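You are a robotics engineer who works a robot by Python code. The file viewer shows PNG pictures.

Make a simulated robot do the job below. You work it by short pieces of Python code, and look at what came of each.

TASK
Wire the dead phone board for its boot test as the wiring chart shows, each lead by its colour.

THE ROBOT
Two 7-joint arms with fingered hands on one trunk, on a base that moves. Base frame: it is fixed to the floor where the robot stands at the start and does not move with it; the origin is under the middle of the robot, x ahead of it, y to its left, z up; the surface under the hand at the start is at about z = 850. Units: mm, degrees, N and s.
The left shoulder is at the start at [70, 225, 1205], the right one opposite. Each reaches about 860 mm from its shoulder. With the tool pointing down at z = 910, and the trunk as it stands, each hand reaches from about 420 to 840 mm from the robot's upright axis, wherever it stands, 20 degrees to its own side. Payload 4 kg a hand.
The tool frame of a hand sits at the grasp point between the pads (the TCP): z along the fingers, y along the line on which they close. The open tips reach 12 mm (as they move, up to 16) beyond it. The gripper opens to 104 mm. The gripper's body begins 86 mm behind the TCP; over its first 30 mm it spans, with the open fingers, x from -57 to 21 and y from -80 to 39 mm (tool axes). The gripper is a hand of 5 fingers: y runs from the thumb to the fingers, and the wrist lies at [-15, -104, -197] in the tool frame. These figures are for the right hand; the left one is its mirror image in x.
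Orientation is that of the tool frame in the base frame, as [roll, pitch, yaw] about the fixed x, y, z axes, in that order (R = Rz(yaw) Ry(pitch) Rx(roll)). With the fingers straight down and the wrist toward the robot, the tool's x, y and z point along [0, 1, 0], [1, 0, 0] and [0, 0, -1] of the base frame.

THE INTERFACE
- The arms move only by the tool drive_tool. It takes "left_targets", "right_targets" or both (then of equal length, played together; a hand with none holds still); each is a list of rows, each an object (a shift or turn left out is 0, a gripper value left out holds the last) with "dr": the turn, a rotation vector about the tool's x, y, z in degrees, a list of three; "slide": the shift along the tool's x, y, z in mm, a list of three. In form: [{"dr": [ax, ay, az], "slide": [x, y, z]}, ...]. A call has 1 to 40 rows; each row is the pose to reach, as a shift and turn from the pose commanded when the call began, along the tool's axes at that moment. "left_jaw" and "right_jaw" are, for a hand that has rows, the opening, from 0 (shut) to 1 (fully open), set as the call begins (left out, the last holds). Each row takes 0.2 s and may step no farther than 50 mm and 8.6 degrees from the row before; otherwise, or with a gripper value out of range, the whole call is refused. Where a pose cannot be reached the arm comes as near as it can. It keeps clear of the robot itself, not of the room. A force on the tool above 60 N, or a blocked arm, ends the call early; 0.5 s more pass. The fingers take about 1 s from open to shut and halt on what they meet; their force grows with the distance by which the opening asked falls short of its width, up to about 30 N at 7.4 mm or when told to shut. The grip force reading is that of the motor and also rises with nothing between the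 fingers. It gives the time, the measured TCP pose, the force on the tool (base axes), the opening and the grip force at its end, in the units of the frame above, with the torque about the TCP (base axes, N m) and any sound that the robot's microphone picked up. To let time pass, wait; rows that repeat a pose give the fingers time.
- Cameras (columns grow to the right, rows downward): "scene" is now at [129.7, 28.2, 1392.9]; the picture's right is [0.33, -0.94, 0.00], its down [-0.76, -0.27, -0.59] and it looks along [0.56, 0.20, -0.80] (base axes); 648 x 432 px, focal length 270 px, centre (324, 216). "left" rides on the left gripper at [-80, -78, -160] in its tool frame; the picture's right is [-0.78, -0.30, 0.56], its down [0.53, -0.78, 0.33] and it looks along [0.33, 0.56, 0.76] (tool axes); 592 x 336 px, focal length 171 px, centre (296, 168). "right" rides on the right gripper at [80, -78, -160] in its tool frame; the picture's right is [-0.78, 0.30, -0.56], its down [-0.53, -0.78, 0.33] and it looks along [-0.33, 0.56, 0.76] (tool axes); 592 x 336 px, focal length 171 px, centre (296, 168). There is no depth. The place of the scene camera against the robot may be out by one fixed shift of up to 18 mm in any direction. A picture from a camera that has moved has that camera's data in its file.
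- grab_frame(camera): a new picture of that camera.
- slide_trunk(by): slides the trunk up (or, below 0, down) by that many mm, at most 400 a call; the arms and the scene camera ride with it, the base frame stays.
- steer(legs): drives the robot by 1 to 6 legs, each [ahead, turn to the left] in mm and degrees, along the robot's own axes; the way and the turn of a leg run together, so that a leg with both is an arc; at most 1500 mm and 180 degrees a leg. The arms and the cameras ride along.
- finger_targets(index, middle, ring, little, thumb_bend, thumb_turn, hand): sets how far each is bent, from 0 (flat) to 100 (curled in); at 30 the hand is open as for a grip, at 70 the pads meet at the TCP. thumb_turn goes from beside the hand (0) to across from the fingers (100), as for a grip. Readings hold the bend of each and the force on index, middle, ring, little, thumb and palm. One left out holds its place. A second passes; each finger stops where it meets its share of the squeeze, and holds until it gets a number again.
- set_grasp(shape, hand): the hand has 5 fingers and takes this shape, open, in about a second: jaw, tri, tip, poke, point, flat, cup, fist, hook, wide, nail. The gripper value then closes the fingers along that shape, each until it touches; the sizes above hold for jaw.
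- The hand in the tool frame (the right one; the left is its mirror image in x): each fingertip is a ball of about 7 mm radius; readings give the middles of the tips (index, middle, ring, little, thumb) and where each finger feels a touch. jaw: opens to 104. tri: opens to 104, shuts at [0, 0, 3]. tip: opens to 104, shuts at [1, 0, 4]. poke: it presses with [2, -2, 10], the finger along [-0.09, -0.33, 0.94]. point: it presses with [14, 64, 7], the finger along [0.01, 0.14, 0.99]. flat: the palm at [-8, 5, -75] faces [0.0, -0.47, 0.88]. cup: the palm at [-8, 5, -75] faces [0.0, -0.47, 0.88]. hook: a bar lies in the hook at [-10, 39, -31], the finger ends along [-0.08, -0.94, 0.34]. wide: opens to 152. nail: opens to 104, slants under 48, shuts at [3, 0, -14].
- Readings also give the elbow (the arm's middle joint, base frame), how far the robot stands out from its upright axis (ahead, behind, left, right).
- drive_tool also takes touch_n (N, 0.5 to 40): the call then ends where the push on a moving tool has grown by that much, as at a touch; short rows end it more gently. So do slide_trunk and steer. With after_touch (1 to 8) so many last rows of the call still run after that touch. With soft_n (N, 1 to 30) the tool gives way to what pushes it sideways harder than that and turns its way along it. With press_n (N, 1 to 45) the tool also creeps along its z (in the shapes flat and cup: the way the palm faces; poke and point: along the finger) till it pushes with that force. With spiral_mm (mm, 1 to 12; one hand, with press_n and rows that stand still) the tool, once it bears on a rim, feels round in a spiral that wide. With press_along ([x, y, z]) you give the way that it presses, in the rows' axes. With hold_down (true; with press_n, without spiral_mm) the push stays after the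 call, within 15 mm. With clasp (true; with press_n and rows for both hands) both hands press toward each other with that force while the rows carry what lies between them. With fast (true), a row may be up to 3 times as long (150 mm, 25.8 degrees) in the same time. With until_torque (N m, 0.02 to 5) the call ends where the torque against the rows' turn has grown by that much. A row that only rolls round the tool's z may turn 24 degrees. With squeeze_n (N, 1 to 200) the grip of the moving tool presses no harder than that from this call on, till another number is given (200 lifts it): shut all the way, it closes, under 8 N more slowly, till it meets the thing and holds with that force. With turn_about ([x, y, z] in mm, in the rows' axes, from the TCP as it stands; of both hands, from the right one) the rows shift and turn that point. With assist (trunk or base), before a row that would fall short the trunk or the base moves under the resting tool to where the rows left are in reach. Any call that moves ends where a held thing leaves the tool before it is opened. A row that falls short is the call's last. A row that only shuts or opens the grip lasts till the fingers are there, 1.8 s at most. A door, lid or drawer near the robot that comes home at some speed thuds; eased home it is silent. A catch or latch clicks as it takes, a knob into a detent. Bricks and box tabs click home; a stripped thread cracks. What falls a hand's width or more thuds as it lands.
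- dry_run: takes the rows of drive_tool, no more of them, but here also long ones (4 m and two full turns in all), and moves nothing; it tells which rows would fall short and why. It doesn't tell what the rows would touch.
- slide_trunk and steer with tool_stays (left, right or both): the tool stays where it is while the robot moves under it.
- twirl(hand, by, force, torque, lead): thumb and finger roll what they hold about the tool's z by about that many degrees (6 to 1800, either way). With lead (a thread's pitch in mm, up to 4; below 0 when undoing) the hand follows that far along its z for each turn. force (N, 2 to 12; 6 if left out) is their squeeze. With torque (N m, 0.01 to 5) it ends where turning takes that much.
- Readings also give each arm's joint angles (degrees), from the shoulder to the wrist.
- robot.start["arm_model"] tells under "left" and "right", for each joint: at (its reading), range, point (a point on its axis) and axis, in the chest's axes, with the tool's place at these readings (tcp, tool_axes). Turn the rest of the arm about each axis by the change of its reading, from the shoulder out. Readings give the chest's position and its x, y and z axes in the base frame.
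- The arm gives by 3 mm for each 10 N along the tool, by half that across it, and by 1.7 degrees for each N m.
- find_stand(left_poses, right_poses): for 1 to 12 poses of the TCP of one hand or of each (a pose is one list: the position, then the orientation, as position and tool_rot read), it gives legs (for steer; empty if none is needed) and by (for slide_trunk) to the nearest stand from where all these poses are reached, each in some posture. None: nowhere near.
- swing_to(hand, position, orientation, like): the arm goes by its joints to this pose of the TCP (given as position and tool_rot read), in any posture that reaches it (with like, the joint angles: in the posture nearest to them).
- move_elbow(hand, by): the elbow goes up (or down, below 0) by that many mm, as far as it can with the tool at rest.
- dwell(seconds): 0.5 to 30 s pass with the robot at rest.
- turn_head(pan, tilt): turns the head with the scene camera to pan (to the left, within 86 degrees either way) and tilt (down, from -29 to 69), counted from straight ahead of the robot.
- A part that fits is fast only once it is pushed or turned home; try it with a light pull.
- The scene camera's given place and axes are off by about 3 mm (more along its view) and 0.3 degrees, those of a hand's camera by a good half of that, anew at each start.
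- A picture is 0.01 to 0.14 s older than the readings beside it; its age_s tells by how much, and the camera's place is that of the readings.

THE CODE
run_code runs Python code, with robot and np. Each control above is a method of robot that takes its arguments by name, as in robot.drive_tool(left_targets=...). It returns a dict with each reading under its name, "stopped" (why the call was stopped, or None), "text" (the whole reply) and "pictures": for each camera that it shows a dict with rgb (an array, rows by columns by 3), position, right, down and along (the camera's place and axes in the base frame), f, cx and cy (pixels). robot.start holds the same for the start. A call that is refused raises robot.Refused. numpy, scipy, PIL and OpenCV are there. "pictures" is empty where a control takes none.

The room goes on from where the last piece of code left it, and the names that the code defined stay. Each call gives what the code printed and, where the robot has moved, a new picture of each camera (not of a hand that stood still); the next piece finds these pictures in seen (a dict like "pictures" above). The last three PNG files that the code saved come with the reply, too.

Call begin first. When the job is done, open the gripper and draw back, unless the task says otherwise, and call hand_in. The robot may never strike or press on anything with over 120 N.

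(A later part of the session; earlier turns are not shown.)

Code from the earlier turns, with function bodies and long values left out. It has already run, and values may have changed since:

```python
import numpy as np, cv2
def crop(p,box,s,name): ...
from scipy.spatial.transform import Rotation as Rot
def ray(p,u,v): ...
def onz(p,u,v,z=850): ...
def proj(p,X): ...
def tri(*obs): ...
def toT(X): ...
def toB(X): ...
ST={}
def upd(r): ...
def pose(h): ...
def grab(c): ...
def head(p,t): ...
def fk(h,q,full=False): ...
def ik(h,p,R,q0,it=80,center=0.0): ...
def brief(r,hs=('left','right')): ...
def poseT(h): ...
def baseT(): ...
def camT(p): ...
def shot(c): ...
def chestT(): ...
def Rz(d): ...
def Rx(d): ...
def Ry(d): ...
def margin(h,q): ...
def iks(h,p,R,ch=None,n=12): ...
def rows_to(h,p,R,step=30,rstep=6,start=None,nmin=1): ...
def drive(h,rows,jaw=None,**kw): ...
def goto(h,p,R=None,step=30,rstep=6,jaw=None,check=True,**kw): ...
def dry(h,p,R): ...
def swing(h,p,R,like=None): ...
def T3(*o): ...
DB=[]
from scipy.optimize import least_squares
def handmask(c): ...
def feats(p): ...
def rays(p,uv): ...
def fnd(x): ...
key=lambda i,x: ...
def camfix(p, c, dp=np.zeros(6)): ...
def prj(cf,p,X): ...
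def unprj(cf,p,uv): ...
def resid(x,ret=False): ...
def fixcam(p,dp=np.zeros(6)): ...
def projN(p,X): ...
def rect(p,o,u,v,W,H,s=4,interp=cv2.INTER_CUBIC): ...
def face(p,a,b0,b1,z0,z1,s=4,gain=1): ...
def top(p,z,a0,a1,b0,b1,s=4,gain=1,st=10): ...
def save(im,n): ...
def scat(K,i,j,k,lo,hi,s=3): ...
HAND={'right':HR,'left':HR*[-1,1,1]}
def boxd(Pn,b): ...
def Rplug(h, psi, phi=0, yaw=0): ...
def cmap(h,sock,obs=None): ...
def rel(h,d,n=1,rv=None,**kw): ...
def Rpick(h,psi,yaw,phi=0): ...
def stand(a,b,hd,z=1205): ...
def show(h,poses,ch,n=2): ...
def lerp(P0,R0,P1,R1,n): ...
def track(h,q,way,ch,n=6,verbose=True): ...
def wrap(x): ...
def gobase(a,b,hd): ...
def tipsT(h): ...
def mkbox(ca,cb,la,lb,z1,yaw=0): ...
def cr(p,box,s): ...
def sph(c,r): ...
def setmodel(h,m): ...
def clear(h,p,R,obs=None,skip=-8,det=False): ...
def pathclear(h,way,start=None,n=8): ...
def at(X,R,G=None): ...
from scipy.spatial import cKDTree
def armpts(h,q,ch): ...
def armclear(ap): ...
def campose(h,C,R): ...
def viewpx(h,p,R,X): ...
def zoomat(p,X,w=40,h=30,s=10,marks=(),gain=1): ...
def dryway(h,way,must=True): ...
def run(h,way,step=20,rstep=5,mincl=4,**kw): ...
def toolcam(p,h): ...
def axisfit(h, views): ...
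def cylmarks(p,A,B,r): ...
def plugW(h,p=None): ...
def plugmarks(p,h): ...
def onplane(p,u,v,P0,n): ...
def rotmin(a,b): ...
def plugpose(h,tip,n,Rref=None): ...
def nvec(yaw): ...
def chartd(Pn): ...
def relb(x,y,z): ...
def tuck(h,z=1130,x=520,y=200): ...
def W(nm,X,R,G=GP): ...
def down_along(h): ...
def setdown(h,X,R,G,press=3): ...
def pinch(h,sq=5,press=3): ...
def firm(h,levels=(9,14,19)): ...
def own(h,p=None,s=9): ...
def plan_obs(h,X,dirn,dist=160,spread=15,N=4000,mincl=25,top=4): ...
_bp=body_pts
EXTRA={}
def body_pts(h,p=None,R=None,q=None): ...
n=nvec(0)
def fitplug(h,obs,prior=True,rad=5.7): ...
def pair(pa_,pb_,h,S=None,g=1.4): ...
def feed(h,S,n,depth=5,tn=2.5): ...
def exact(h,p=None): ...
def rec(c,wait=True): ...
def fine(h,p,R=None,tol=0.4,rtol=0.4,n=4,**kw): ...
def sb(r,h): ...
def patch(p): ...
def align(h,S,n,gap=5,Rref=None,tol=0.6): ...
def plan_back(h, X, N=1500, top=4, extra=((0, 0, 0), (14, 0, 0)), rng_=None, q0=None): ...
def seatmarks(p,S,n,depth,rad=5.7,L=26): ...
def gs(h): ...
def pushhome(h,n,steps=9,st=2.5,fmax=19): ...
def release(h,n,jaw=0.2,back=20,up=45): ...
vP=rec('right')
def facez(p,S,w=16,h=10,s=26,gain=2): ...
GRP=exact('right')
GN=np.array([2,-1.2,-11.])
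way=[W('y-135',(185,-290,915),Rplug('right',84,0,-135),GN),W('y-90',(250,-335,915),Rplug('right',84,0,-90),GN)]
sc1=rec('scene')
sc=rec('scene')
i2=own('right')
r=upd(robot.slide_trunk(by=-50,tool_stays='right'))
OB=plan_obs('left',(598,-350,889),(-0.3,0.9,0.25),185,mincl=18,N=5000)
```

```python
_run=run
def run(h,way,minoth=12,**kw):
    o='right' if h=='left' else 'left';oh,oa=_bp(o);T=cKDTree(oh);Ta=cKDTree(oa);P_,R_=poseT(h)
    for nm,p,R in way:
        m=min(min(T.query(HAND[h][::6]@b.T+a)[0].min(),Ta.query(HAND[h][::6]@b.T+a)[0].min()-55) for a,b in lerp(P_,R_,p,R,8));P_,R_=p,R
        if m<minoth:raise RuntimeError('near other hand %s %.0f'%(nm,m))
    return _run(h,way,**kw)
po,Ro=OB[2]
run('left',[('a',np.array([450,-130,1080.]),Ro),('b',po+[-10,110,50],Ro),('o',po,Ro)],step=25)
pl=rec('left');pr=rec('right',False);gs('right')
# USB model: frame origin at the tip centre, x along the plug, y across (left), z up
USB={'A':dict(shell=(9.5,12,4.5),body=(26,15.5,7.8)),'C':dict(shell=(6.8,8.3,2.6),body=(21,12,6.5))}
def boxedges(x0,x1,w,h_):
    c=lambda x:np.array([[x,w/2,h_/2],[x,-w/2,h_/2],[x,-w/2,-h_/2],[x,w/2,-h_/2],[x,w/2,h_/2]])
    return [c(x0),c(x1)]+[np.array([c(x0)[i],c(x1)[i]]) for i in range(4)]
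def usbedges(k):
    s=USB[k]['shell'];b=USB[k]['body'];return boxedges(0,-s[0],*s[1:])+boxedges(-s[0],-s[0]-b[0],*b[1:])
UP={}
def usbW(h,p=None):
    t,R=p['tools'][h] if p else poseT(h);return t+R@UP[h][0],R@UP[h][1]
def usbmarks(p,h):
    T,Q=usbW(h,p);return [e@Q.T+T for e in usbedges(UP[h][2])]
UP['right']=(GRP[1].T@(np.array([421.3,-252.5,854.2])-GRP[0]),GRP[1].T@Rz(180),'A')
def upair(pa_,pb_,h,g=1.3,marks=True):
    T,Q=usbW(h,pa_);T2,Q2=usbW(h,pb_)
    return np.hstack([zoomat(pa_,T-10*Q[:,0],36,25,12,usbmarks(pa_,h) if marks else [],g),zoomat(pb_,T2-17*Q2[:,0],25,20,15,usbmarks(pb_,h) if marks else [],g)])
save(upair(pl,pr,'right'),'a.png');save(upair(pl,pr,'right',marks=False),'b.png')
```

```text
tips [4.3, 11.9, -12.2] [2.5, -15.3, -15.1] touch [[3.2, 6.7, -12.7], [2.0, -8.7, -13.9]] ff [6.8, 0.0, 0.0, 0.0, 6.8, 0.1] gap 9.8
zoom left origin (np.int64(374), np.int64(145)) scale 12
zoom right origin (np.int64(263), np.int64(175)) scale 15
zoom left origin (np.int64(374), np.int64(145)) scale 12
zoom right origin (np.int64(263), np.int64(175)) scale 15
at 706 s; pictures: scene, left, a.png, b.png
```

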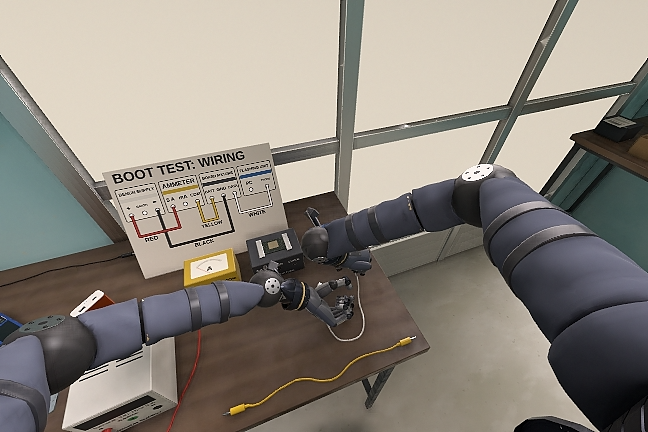

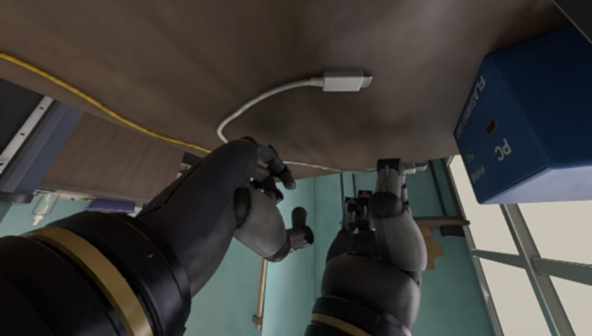

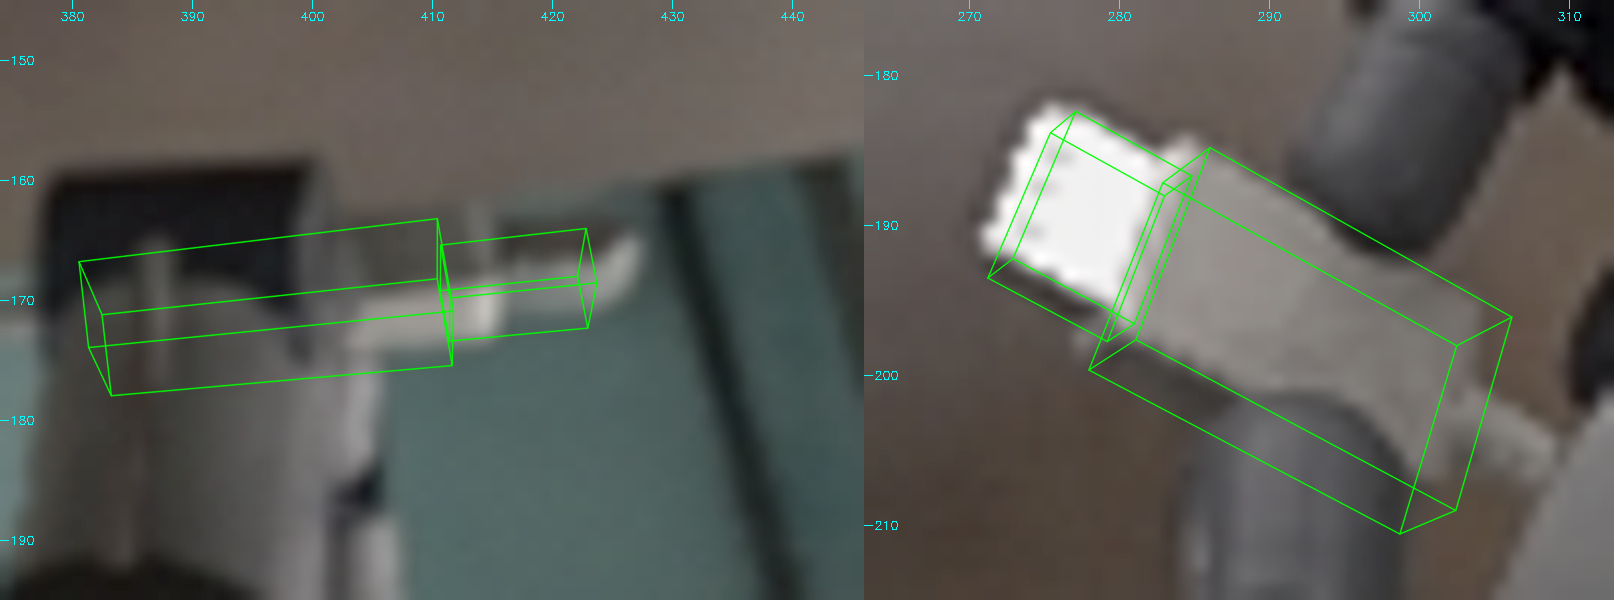

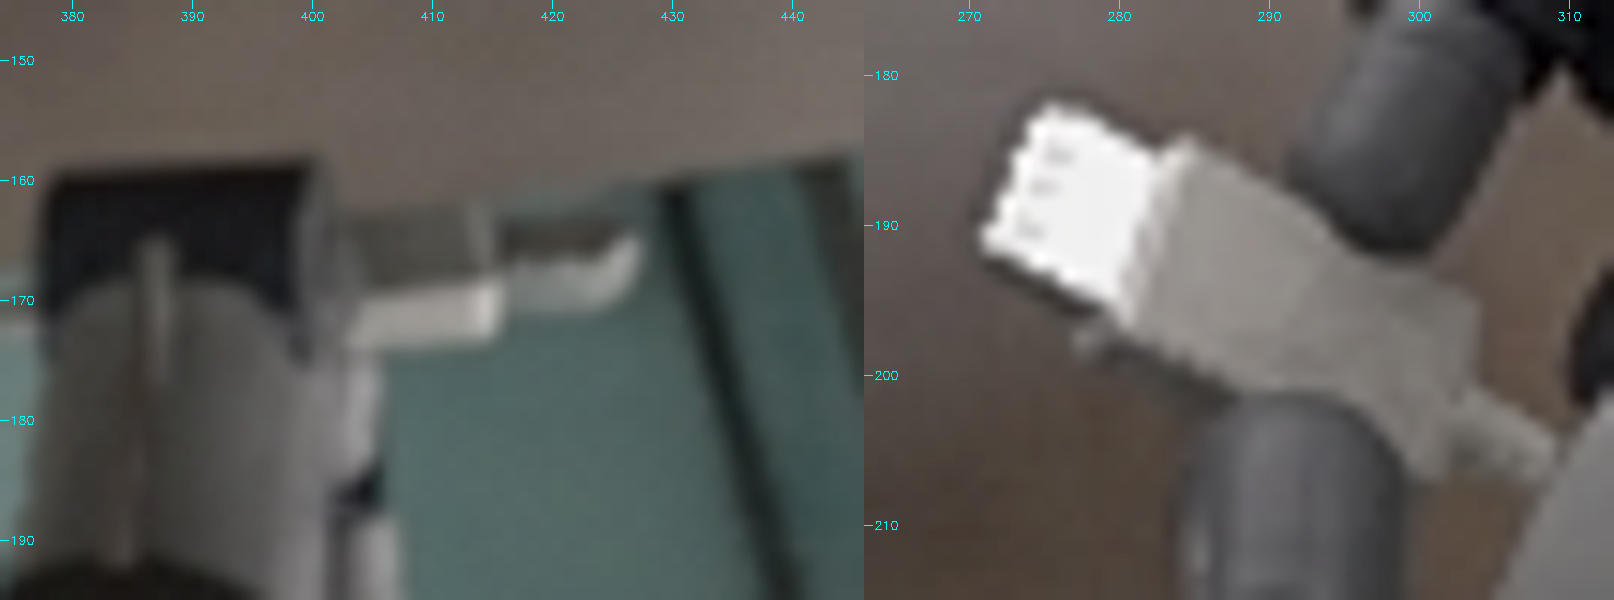

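```python
def fitusb(h,obs,lines=(),srot=(3,4,6)):
    T0,Q0,k=UP[h];O=[(toolcam(p,h),np.array(X,float),np.array(uv,float)) for p,X,uv in obs]
    L=[(toolcam(p,h),np.array(X,float),np.array(uv,float)) for p,X,uv in lines]
    un=lambda x:(T0+x[:3],Q0@Rot.from_rotvec(np.radians(x[3:])).as_matrix())
    def f(x):
        T,Q=un(x);r=[]
        for q,X,uv in O:r+=list((projN(q,T+Q@X)[0]-uv)/0.5)
        for q,X,uv in L:
            o,v=ray(q,*uv);m=np.cross(Q[:,0],v);r.append((T+Q@np.r_[0,X]-o)@m/np.linalg.norm(m)/0.35)
        return np.r_[r,x[3:]/srot]
    s=least_squares(f,np.zeros(6));UP[h]=un(s.x)+(k,)
    T,Q=usbW(h);print('change',s.x,'sd',np.sqrt(np.diag(np.linalg.inv(s.jac.T@s.jac))),'\n res',s.fun,'\n world tip',T,'rpy',Rot.from_matrix(Q).as_euler('xyz',degrees=True))
w,hh=7.75,3.9
fitusb('right',[(pr,(-9.5,w,hh),(280.3,197.2)),(pr,(-9.5,-w,hh),(284.5,184.2)),(pr,(-35.5,-w,hh),(304.2,194.8)),(pr,(-35.5,w,hh),(300.3,207.5)),(pr,(-9.5,w,-hh),(277,198.7)),(pr,(0,5.6,1),(270.8,191)),(pr,(0,-5.6,1),(275.3,181.9)),
 (pl,(-9.5,w,-hh),(414.5,161.8)),(pl,(-9.5,w,hh),(415.5,168.3)),(pl,(-9.5,-w,hh),(415.3,173.4)),(pl,(0,5.6,0),(427,164.8))],
 [(pl,(w,hh),(404,169.6)),(pl,(-w,hh),(404,174.2)),(pl,(w,-hh),(403,163.0)),(pl,(6,-2.25),(424,163)),(pl,(-6,2.25),(423,171))])
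save(upair(pl,pr,'right'),'a.png')
```

```text
change [ 2.3  0.6  1.5  0.5 -1.7  0.5] sd [0.2 0.3 0.3 1.1 1.  0.8] 
 res [-2.9 -1.7 -1.6 -1.  -1.5  0.4 -1.   0.4 -2.8 -0.6 -0.9 -0.  -2.2  0.1 -2.5 -0.3 -2.3  2.2 -2.2  1.  -1.8  0.5 -1.7 -1.2  0.9  0.4 -0.5  0.2 -0.4
  0.1] 
 world tip [ 581.7 -349.6  891.6] rpy [ 1.7 -4.1  0.7]
zoom left origin (np.int64(377), np.int64(143)) scale 12
zoom right origin (np.int64(261), np.int64(174)) scale 15
at 706 s; pictures: a.png
```

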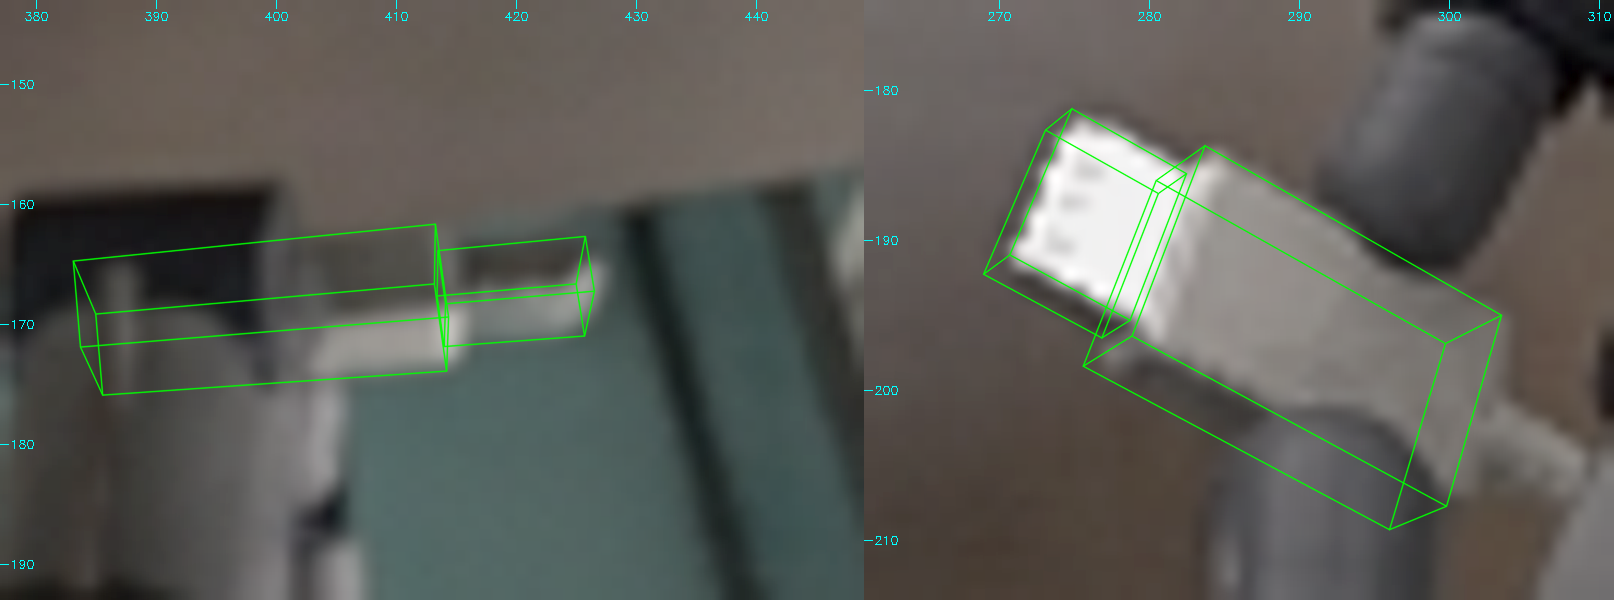

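```python
def usbpose(h,tip,Qt):
    R=Qt@UP[h][1].T;return np.array(tip,float)-R@UP[h][0],R
def ualign(h,S,Qt,gap=5,tol=0.5):
    n=Qt[:,0];p,R=usbpose(h,S-gap*n,Qt)
    for i in range(8):
        t,R0=exact(h);T,Q=usbW(h);e=S-gap*n-T;lat=e-(e@n)*n;rv=np.degrees(Rot.from_matrix(R@R0.T).as_rotvec())
        if np.linalg.norm(lat)<tol and abs(e@n)<1.5 and np.linalg.norm(rv)<0.7:break
        if np.linalg.norm(rv)<0.7:rel(h,e*(0.6 if np.linalg.norm(e)<3 else 1),int(1+np.linalg.norm(e)/8),hold=2)
        else:rel(h,p-t,int(1+max(np.linalg.norm(p-t)/8,np.linalg.norm(rv)/3)),rv,hold=2)
    exact(h);T,Q=usbW(h);print('aligned',T-S,Rot.from_matrix(Qt.T@Q).as_euler('xyz',degrees=True),i)
def sockrect(S,w,h_): return np.array([S+[0,w/2,h_/2],S+[0,-w/2,h_/2],S+[0,-w/2,-h_/2],S+[0,w/2,-h_/2],S+[0,w/2,h_/2]])
SP=np.array([613,-350.3,889.1]);I3=np.eye(3)
p,R=usbpose('right',SP+[9.5,0,0],I3);print(clear('right',p,R,det=True))
ualign('right',SP,I3,7)
pl=rec('left');pr=rec('right',False);gs('right')
save(np.hstack([zoomat(pl,SP-[8,0,0],40,28,10,m,2.0) for m in(usbmarks(pl,'right')+[sockrect(SP,15,7.2),sockrect(SP+[0,48.2,0],15,7.2)],[])]),'a.png')
```

```text
{'fla': 3.4}
aligned [-8.1  0.1 -0.1] [0.5 0.  0.2] 1
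  tips [4.3, 11.9, -12.2] [2.5, -15.3, -15.1] touch [[3.2, 7.1, -12.0], [2.6, -8.9, -13.6]] ff [6.7, 0.0, 0.0, 0.0, 6.9, 0.0] gap 9.8
zoom left origin (np.int64(417), np.int64(132)) scale 10
zoom left origin (np.int64(417), np.int64(132)) scale 10
at 708 s; pictures: scene, right, a.png
```

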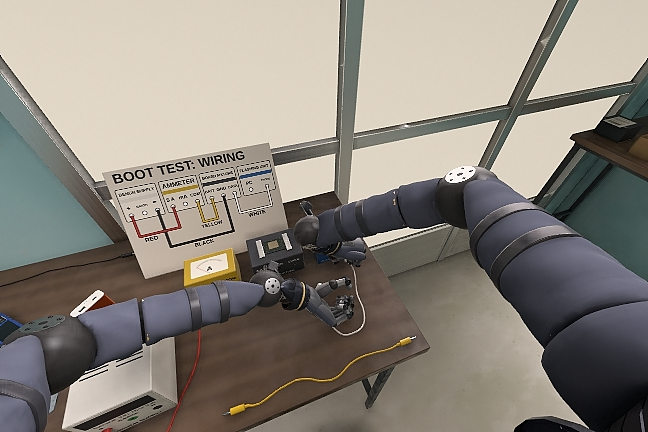

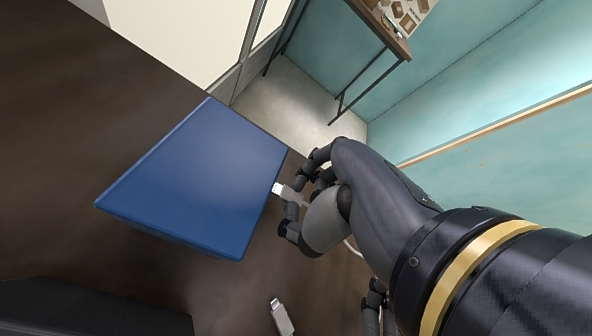

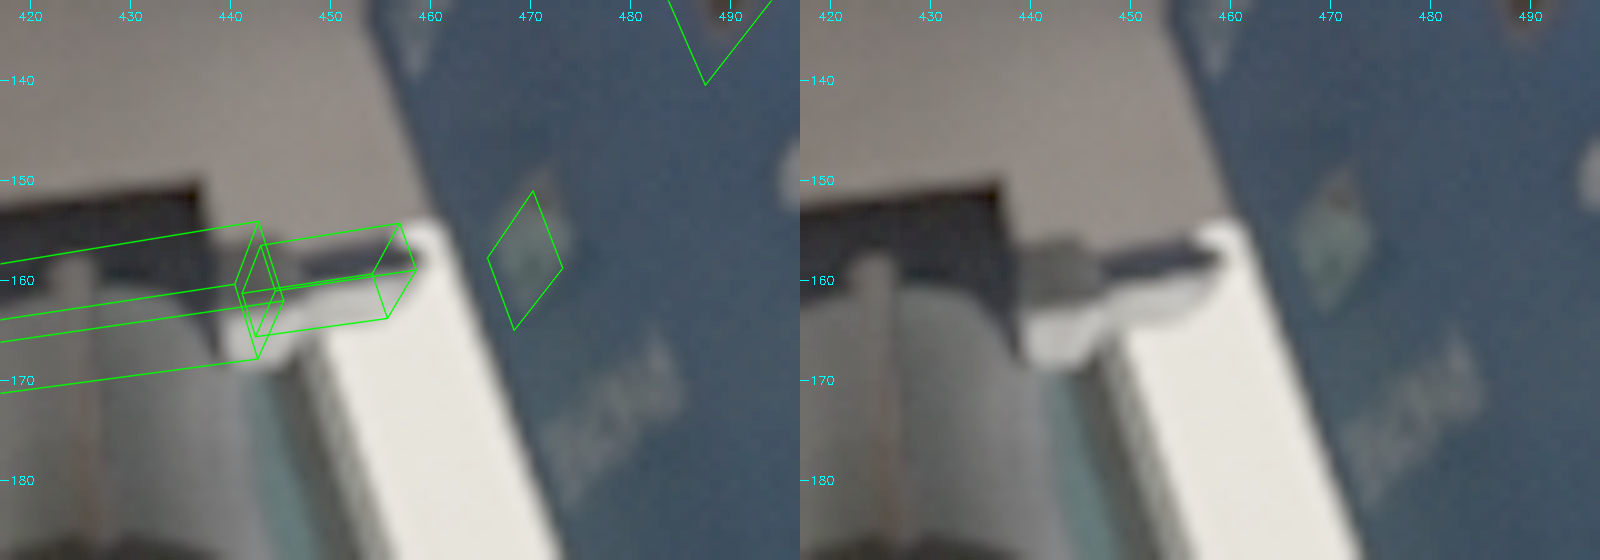

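```python
im=top(pr,928,590,700,-265,-385,8)
T,Q=usbW('right',pr);print(T)
save(im,'a.png')
save(np.vstack([face(vP,613,-265,-385,850,935,8,1.6),face(DB[2],613,-265,-385,850,935,8,1.6)]),'b.png')
```

```text
[ 604.5 -350.   888.3]
at 708 s; pictures: a.png, b.png
```

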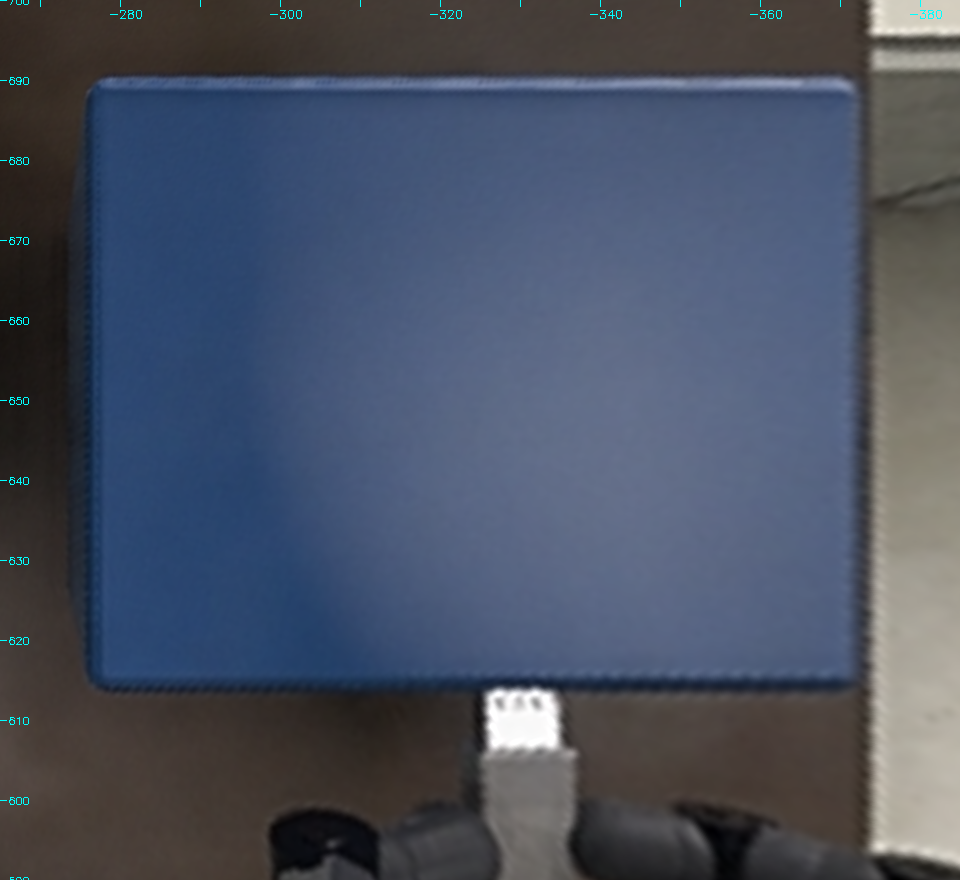

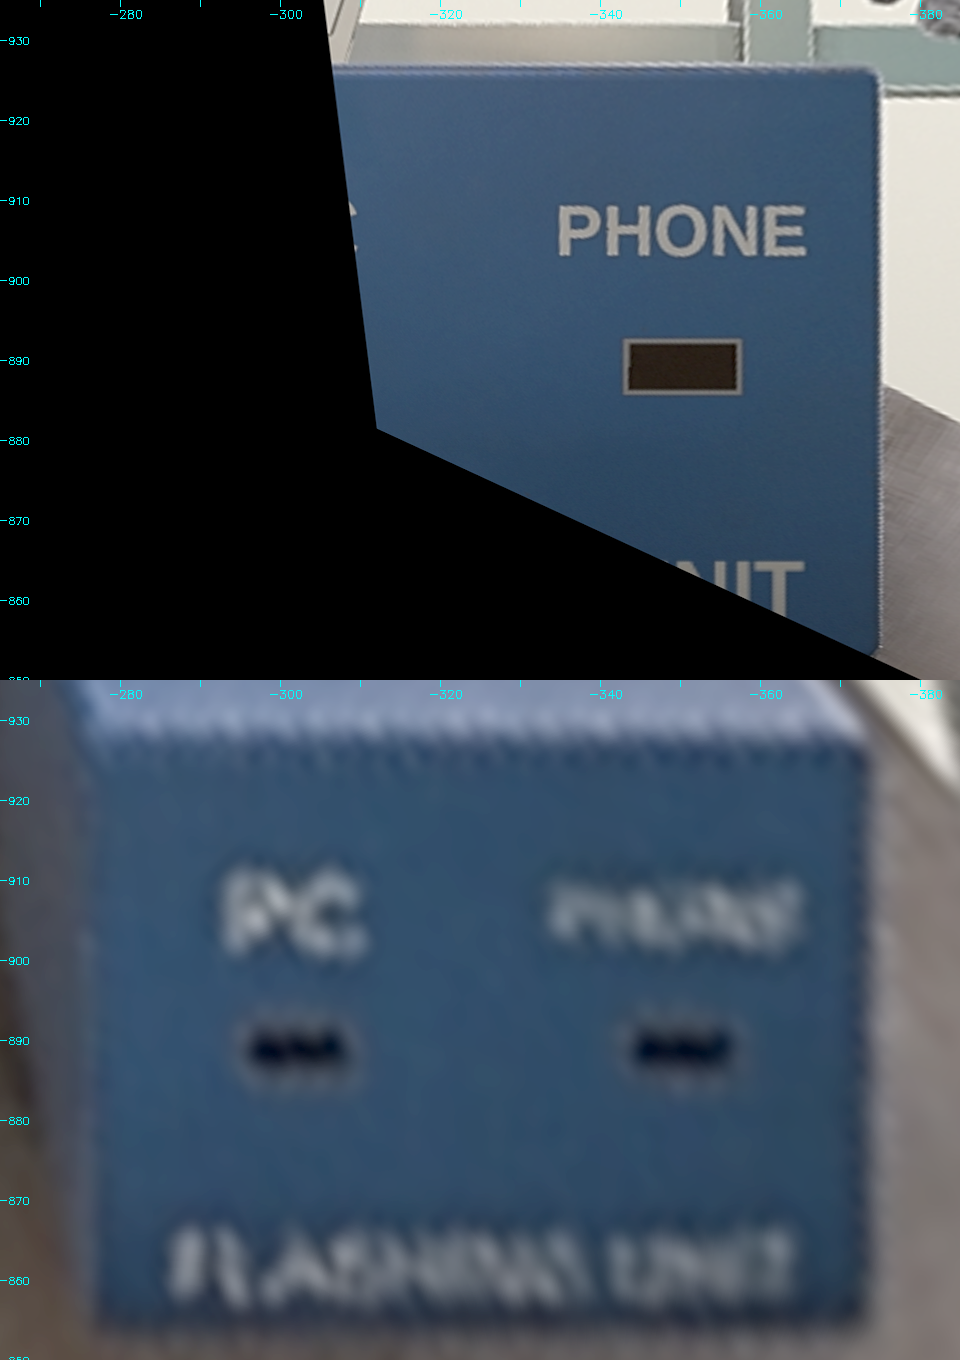

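```python
def ufeed(h,S,n,depth,tn=2.5):
    exact(h);T,Q=usbW(h);mv=S+depth*n-T
    r=rel(h,mv,int(np.ceil(np.linalg.norm(mv)*1.3)),touch_n=tn);exact(h);print(r['stopped'],'\n tip-S',usbW(h)[0]-S,'F',toT(r[h+'_wrist_force']));gs(h);return r
SQ=SP+[0,0,-1.8]
ualign('right',SQ,I3,3.5);pl0=rec('left')
ufeed('right',SQ,n,4)
pl=rec('left')
save(np.hstack([zoomat(q,SP-[6,0,0],30,22,13,[],2.0) for q in(pl0,pl)]),'a.png')
```

```text
aligned [-3.9  0.4 -0.1] [-0.1  0.3  0.1] 4
stopped in row 9 (right hand): the force on the tool changed by as much as was asked; the commanded pose now lies on the row's line, as far along as the tool got 
 tip-S [ 1.7 -0.7 -1.2] F [-0.9 -0.7 -0.6]
  tips [4.3, 11.9, -12.2] [2.5, -15.3, -15.1] touch [[2.9, 7.1, -12.7], [2.3, -8.9, -14.5]] ff [7.0, 0.0, 0.1, 0.1, 6.9, 0.1] gap 9.9
zoom left origin (np.int64(430), np.int64(138)) scale 13
zoom left origin (np.int64(430), np.int64(137)) scale 13
at 714 s; pictures: scene, right, a.png
```

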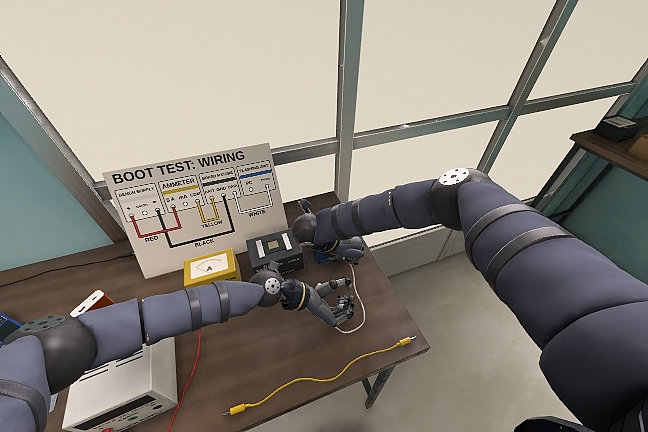

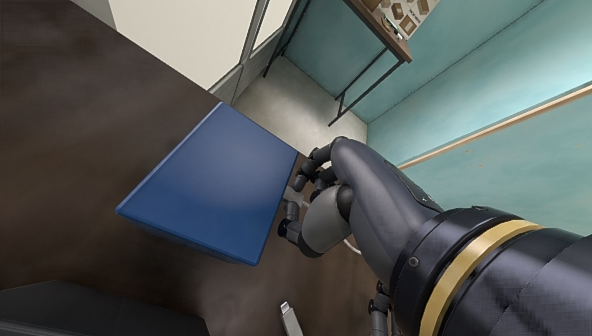

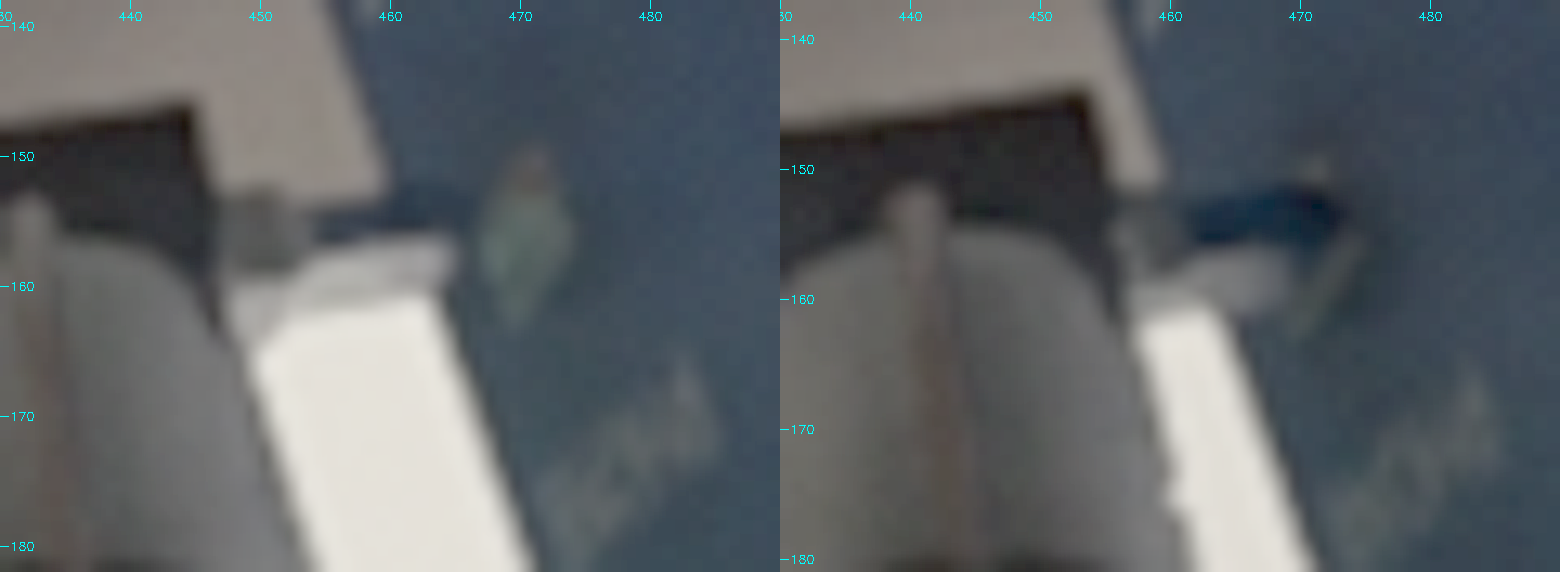

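```python
pushhome('right',n,5,1.8,fmax=6.5);gs('right');print(usbW('right')[0]-SP)
pl=rec('left');pr=rec('right',False)
save(np.hstack([zoomat(pl,SP-[6,0,0],30,22,13,[],2.0),cv2.resize(own('right',pr),(686,572))]),'a.png')
```

```text
0 went -1.4 F [-2.4 -0.6  0.7] other F [ 0.5 -0.2  0.5] gave -0.1 ff [7.3, 0.0, 0.1, 0.1, 6.7, 0.1]  
1 went 1.6 F [-4.6 -0.8  0.3] other F [ 0.   0.5 -0.3] gave -0.3 ff [7.5, 0.0, 0.1, 0.0, 6.9, 0.1]  
2 went 2.3 F [-6.  -1.6  0.7] other F [ 0.8  0.1 -0.4] gave -0.4 ff [7.9, 0.0, 0.0, 0.1, 6.4, 0.0]  
3 went 4.1 F [-6.6 -1.4  0.9] other F [ 0.9 -0.6 -0.8] gave -0.5 ff [7.6, 0.1, 0.0, 0.1, 6.7, 0.0]  
  tips [4.3, 11.9, -12.2] [1.1, -13.7, -14.6] touch [[3.0, 7.4, -12.4], [1.6, -8.6, -13.2]] ff [7.6, 0.1, 0.0, 0.1, 6.7, 0.0] gap 10.0
[ 5.9  0.7 -1.9]
zoom left origin (np.int64(432), np.int64(137)) scale 13
at 719 s; pictures: scene, right, a.png
```

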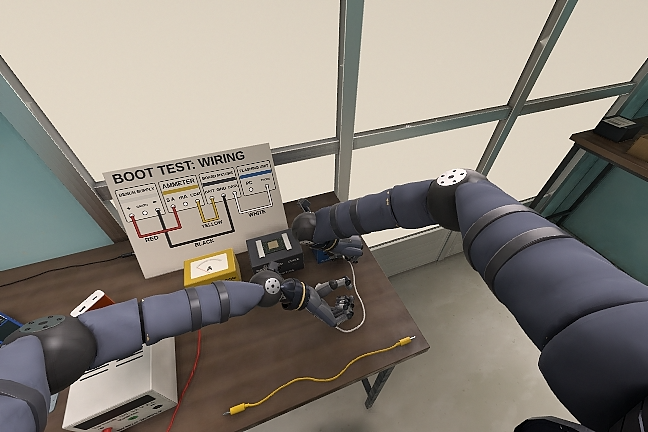

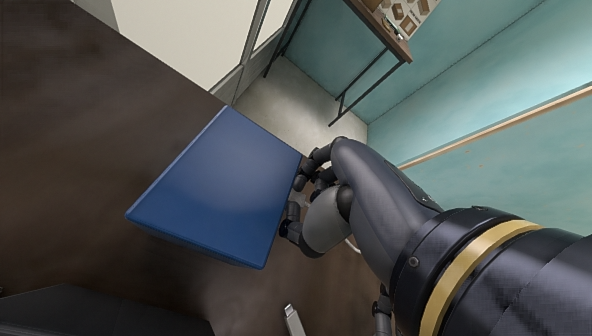

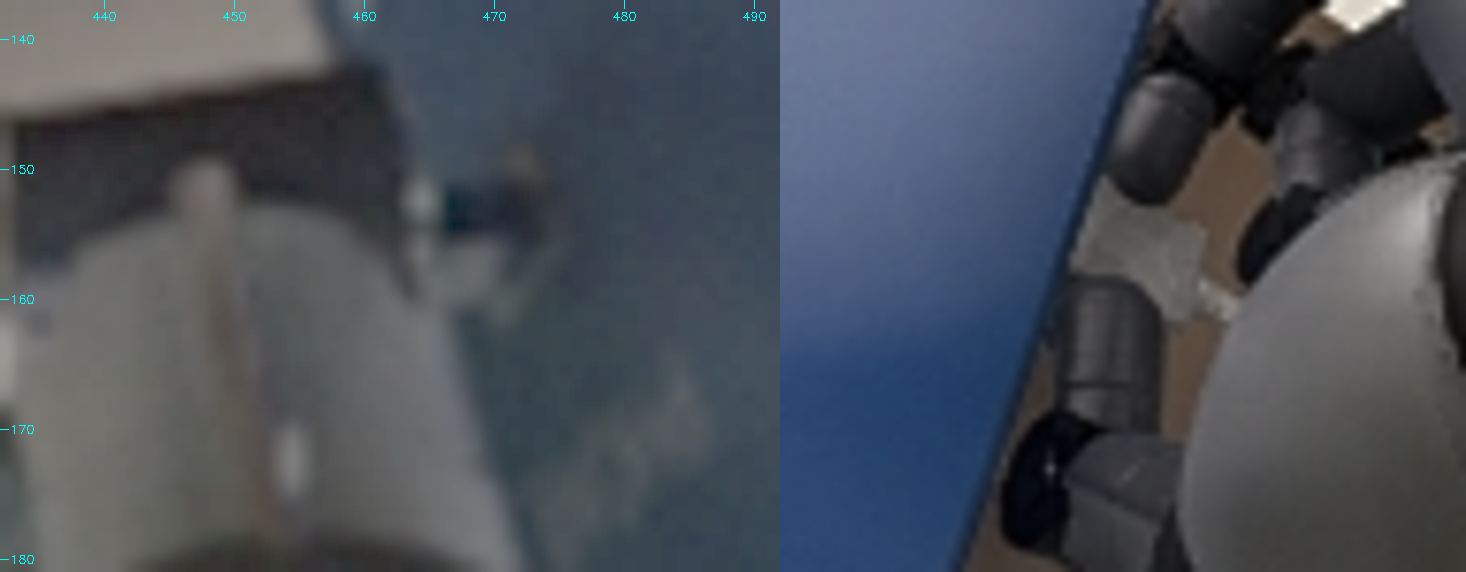

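```python
firm('right',(11,15))
pushhome('right',n,6,1.8,fmax=13);gs('right');print(usbW('right')[0]-SP)
pl=rec('left');pr=rec('right',False)
save(np.hstack([zoomat(pl,SP-[6,0,0],30,22,13,[],2.0),cv2.resize(own('right',pr),(686,572))]),'a.png')
```

```text
sq 11 None 10.6
  tips [4.3, 11.9, -12.2] [2.4, -14.0, -15.4] touch [[2.3, 6.8, -11.2], [0.8, -8.9, -13.1]] ff [11.5, 0.0, 0.0, 0.1, 10.9, 0.0] gap 9.7
sq 15 None 15.3
  tips [7.3, 12.7, -12.6] [3.1, -14.4, -14.8] touch [[6.5, 6.4, -11.7], [1.9, -9.1, -13.9]] ff [15.2, 0.0, 0.0, 0.1, 12.3, 0.0] gap 9.6
0 went 0.2 F [-8.6 -2.8  1.2] other F [ 0.5 -0.  -0.4] gave -0.2 ff [15.3, 0.0, 0.1, 0.0, 12.8, 0.1]  
1 went 1.8 F [-10.9   0.9   0.4] other F [0.1 0.9 0.2] gave -0.1 ff [13.4, 0.1, 0.0, 0.0, 14.4, 0.1]  
2 went 2.8 F [-11.9   1.   -0.4] other F [ 0.2  0.6 -0.5] gave -0.4 ff [13.3, 0.1, 0.0, 0.0, 14.7, 0.0]  
3 went 4.2 F [-10.6   1.1   0.4] other F [-0.5  0.6 -0.2] gave -0.2 ff [14.0, 0.0, 0.0, 0.0, 15.7, 0.0]  
4 went 7.3 F [-10.8   0.5   0. ] other F [ 0.1 -0.3  0.2] gave -0.2 ff [14.3, 0.1, 0.0, 0.0, 15.1, 0.0]  
5 went 7.7 F [-12.   -0.9   1. ] other F [ 0.1 -0.6 -0.1] gave -0.4 ff [14.8, 0.0, 0.0, 0.1, 14.0, 0.0]  
  tips [3.2, 11.1, -12.5] [2.4, -14.7, -14.9] touch [[1.2, 6.9, -11.5], [2.7, -8.9, -13.4]] ff [14.8, 0.0, 0.0, 0.1, 14.0, 0.0] gap 9.7
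[13.7 -0.2 -2.3]
zoom left origin (np.int64(432), np.int64(136)) scale 13
at 729 s; pictures: scene, right, a.png
```

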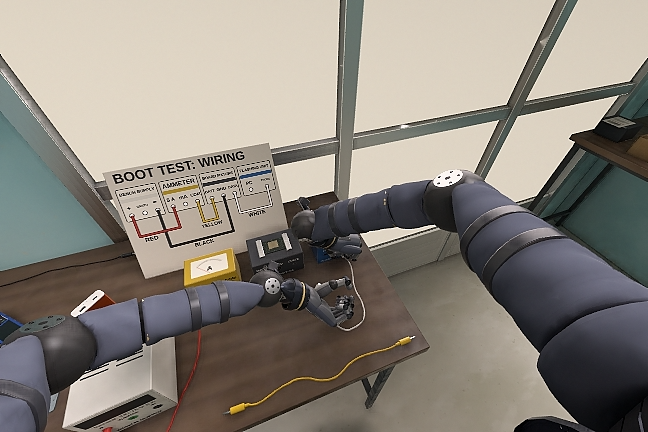

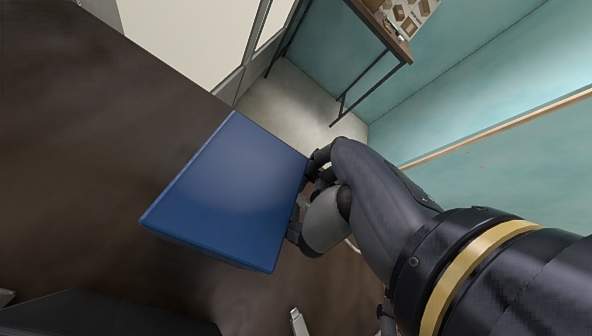

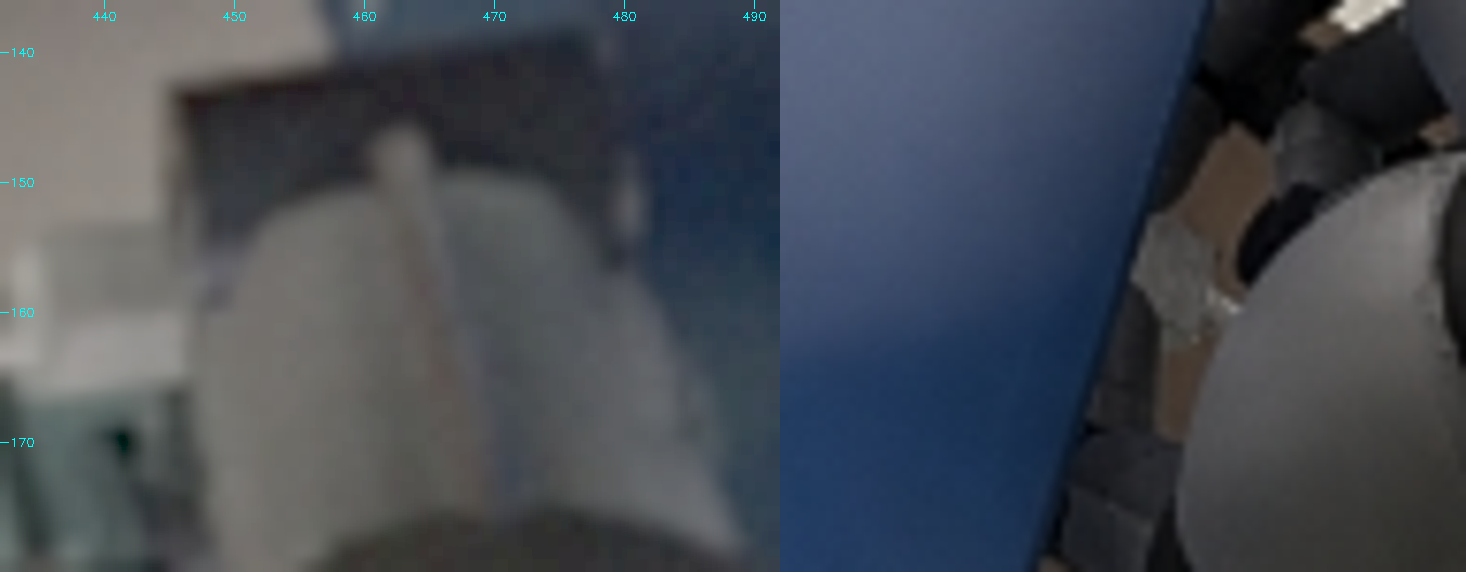

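```python
release('right',n,jaw=0.26,back=25,up=50)
pl=rec('left');pr=rec('right',False)
def useat(k,S,gap=0): 
    s=USB[k]['shell'];b=USB[k]['body'];return [e+S for e in boxedges(-gap,-gap-b[0],*b[1:])]
save(np.hstack([zoomat(pl,SP-[12,0,0],35,22,12,m,2.0) for m in(useat('A',SP+[0,0,-1.5]),[])]),'a.png')
save(top(pr,926.5,570,700,-265,-385,6),'b.png')
```

```text
released [ 569.4 -347.7  927.5] [-0.9  0.6 -0.2]
zoom left origin (np.int64(417), np.int64(139)) scale 12
zoom left origin (np.int64(417), np.int64(139)) scale 12
at 737 s; pictures: scene, right, a.png, b.png
```

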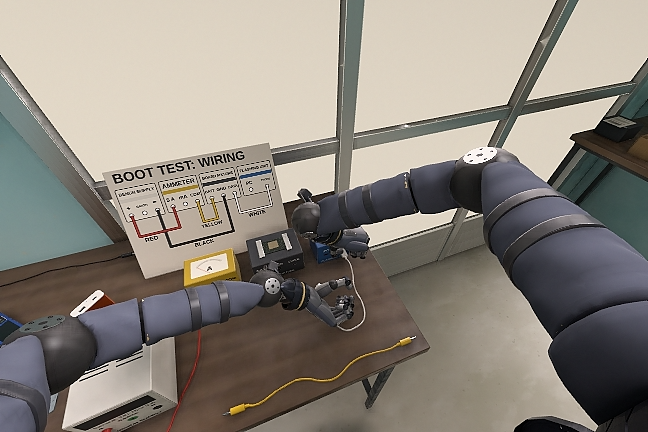

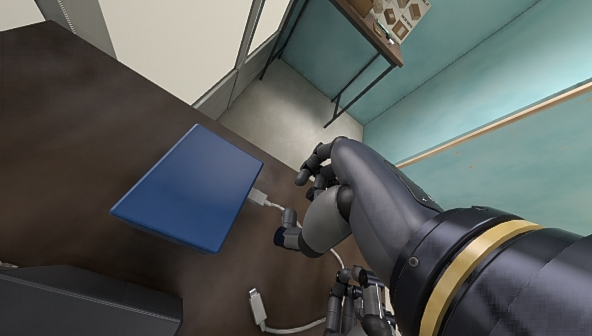

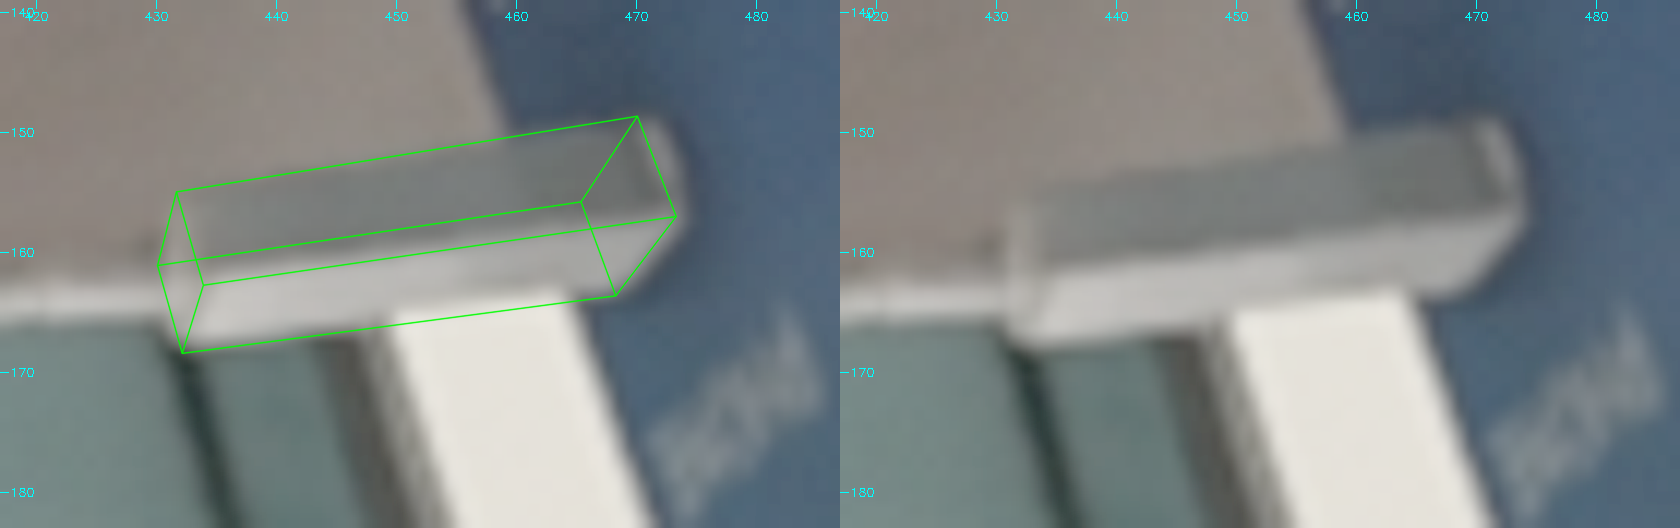

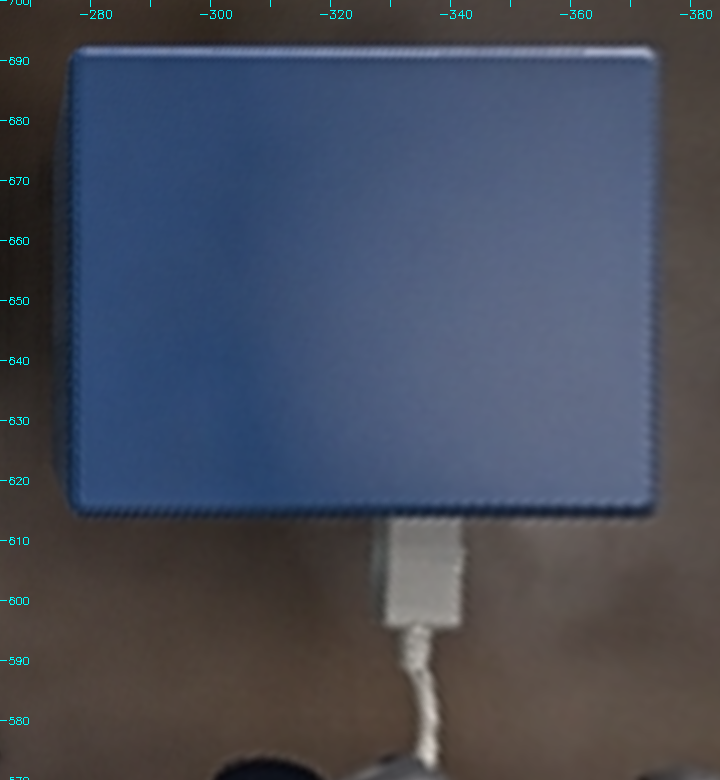

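```python
save(np.hstack([top(pl,856.5,500,590,-220,-290,9,1.3),top(pr,856.5,500,590,-220,-290,9,1.3)]),'a.png')
save(zoomat(pl,(550,-255,853),45,25,14,[],1.3),'b.png')
```

```text
zoom left origin (np.int64(321), np.int64(51)) scale 14
at 737 s; pictures: a.png, b.png
```

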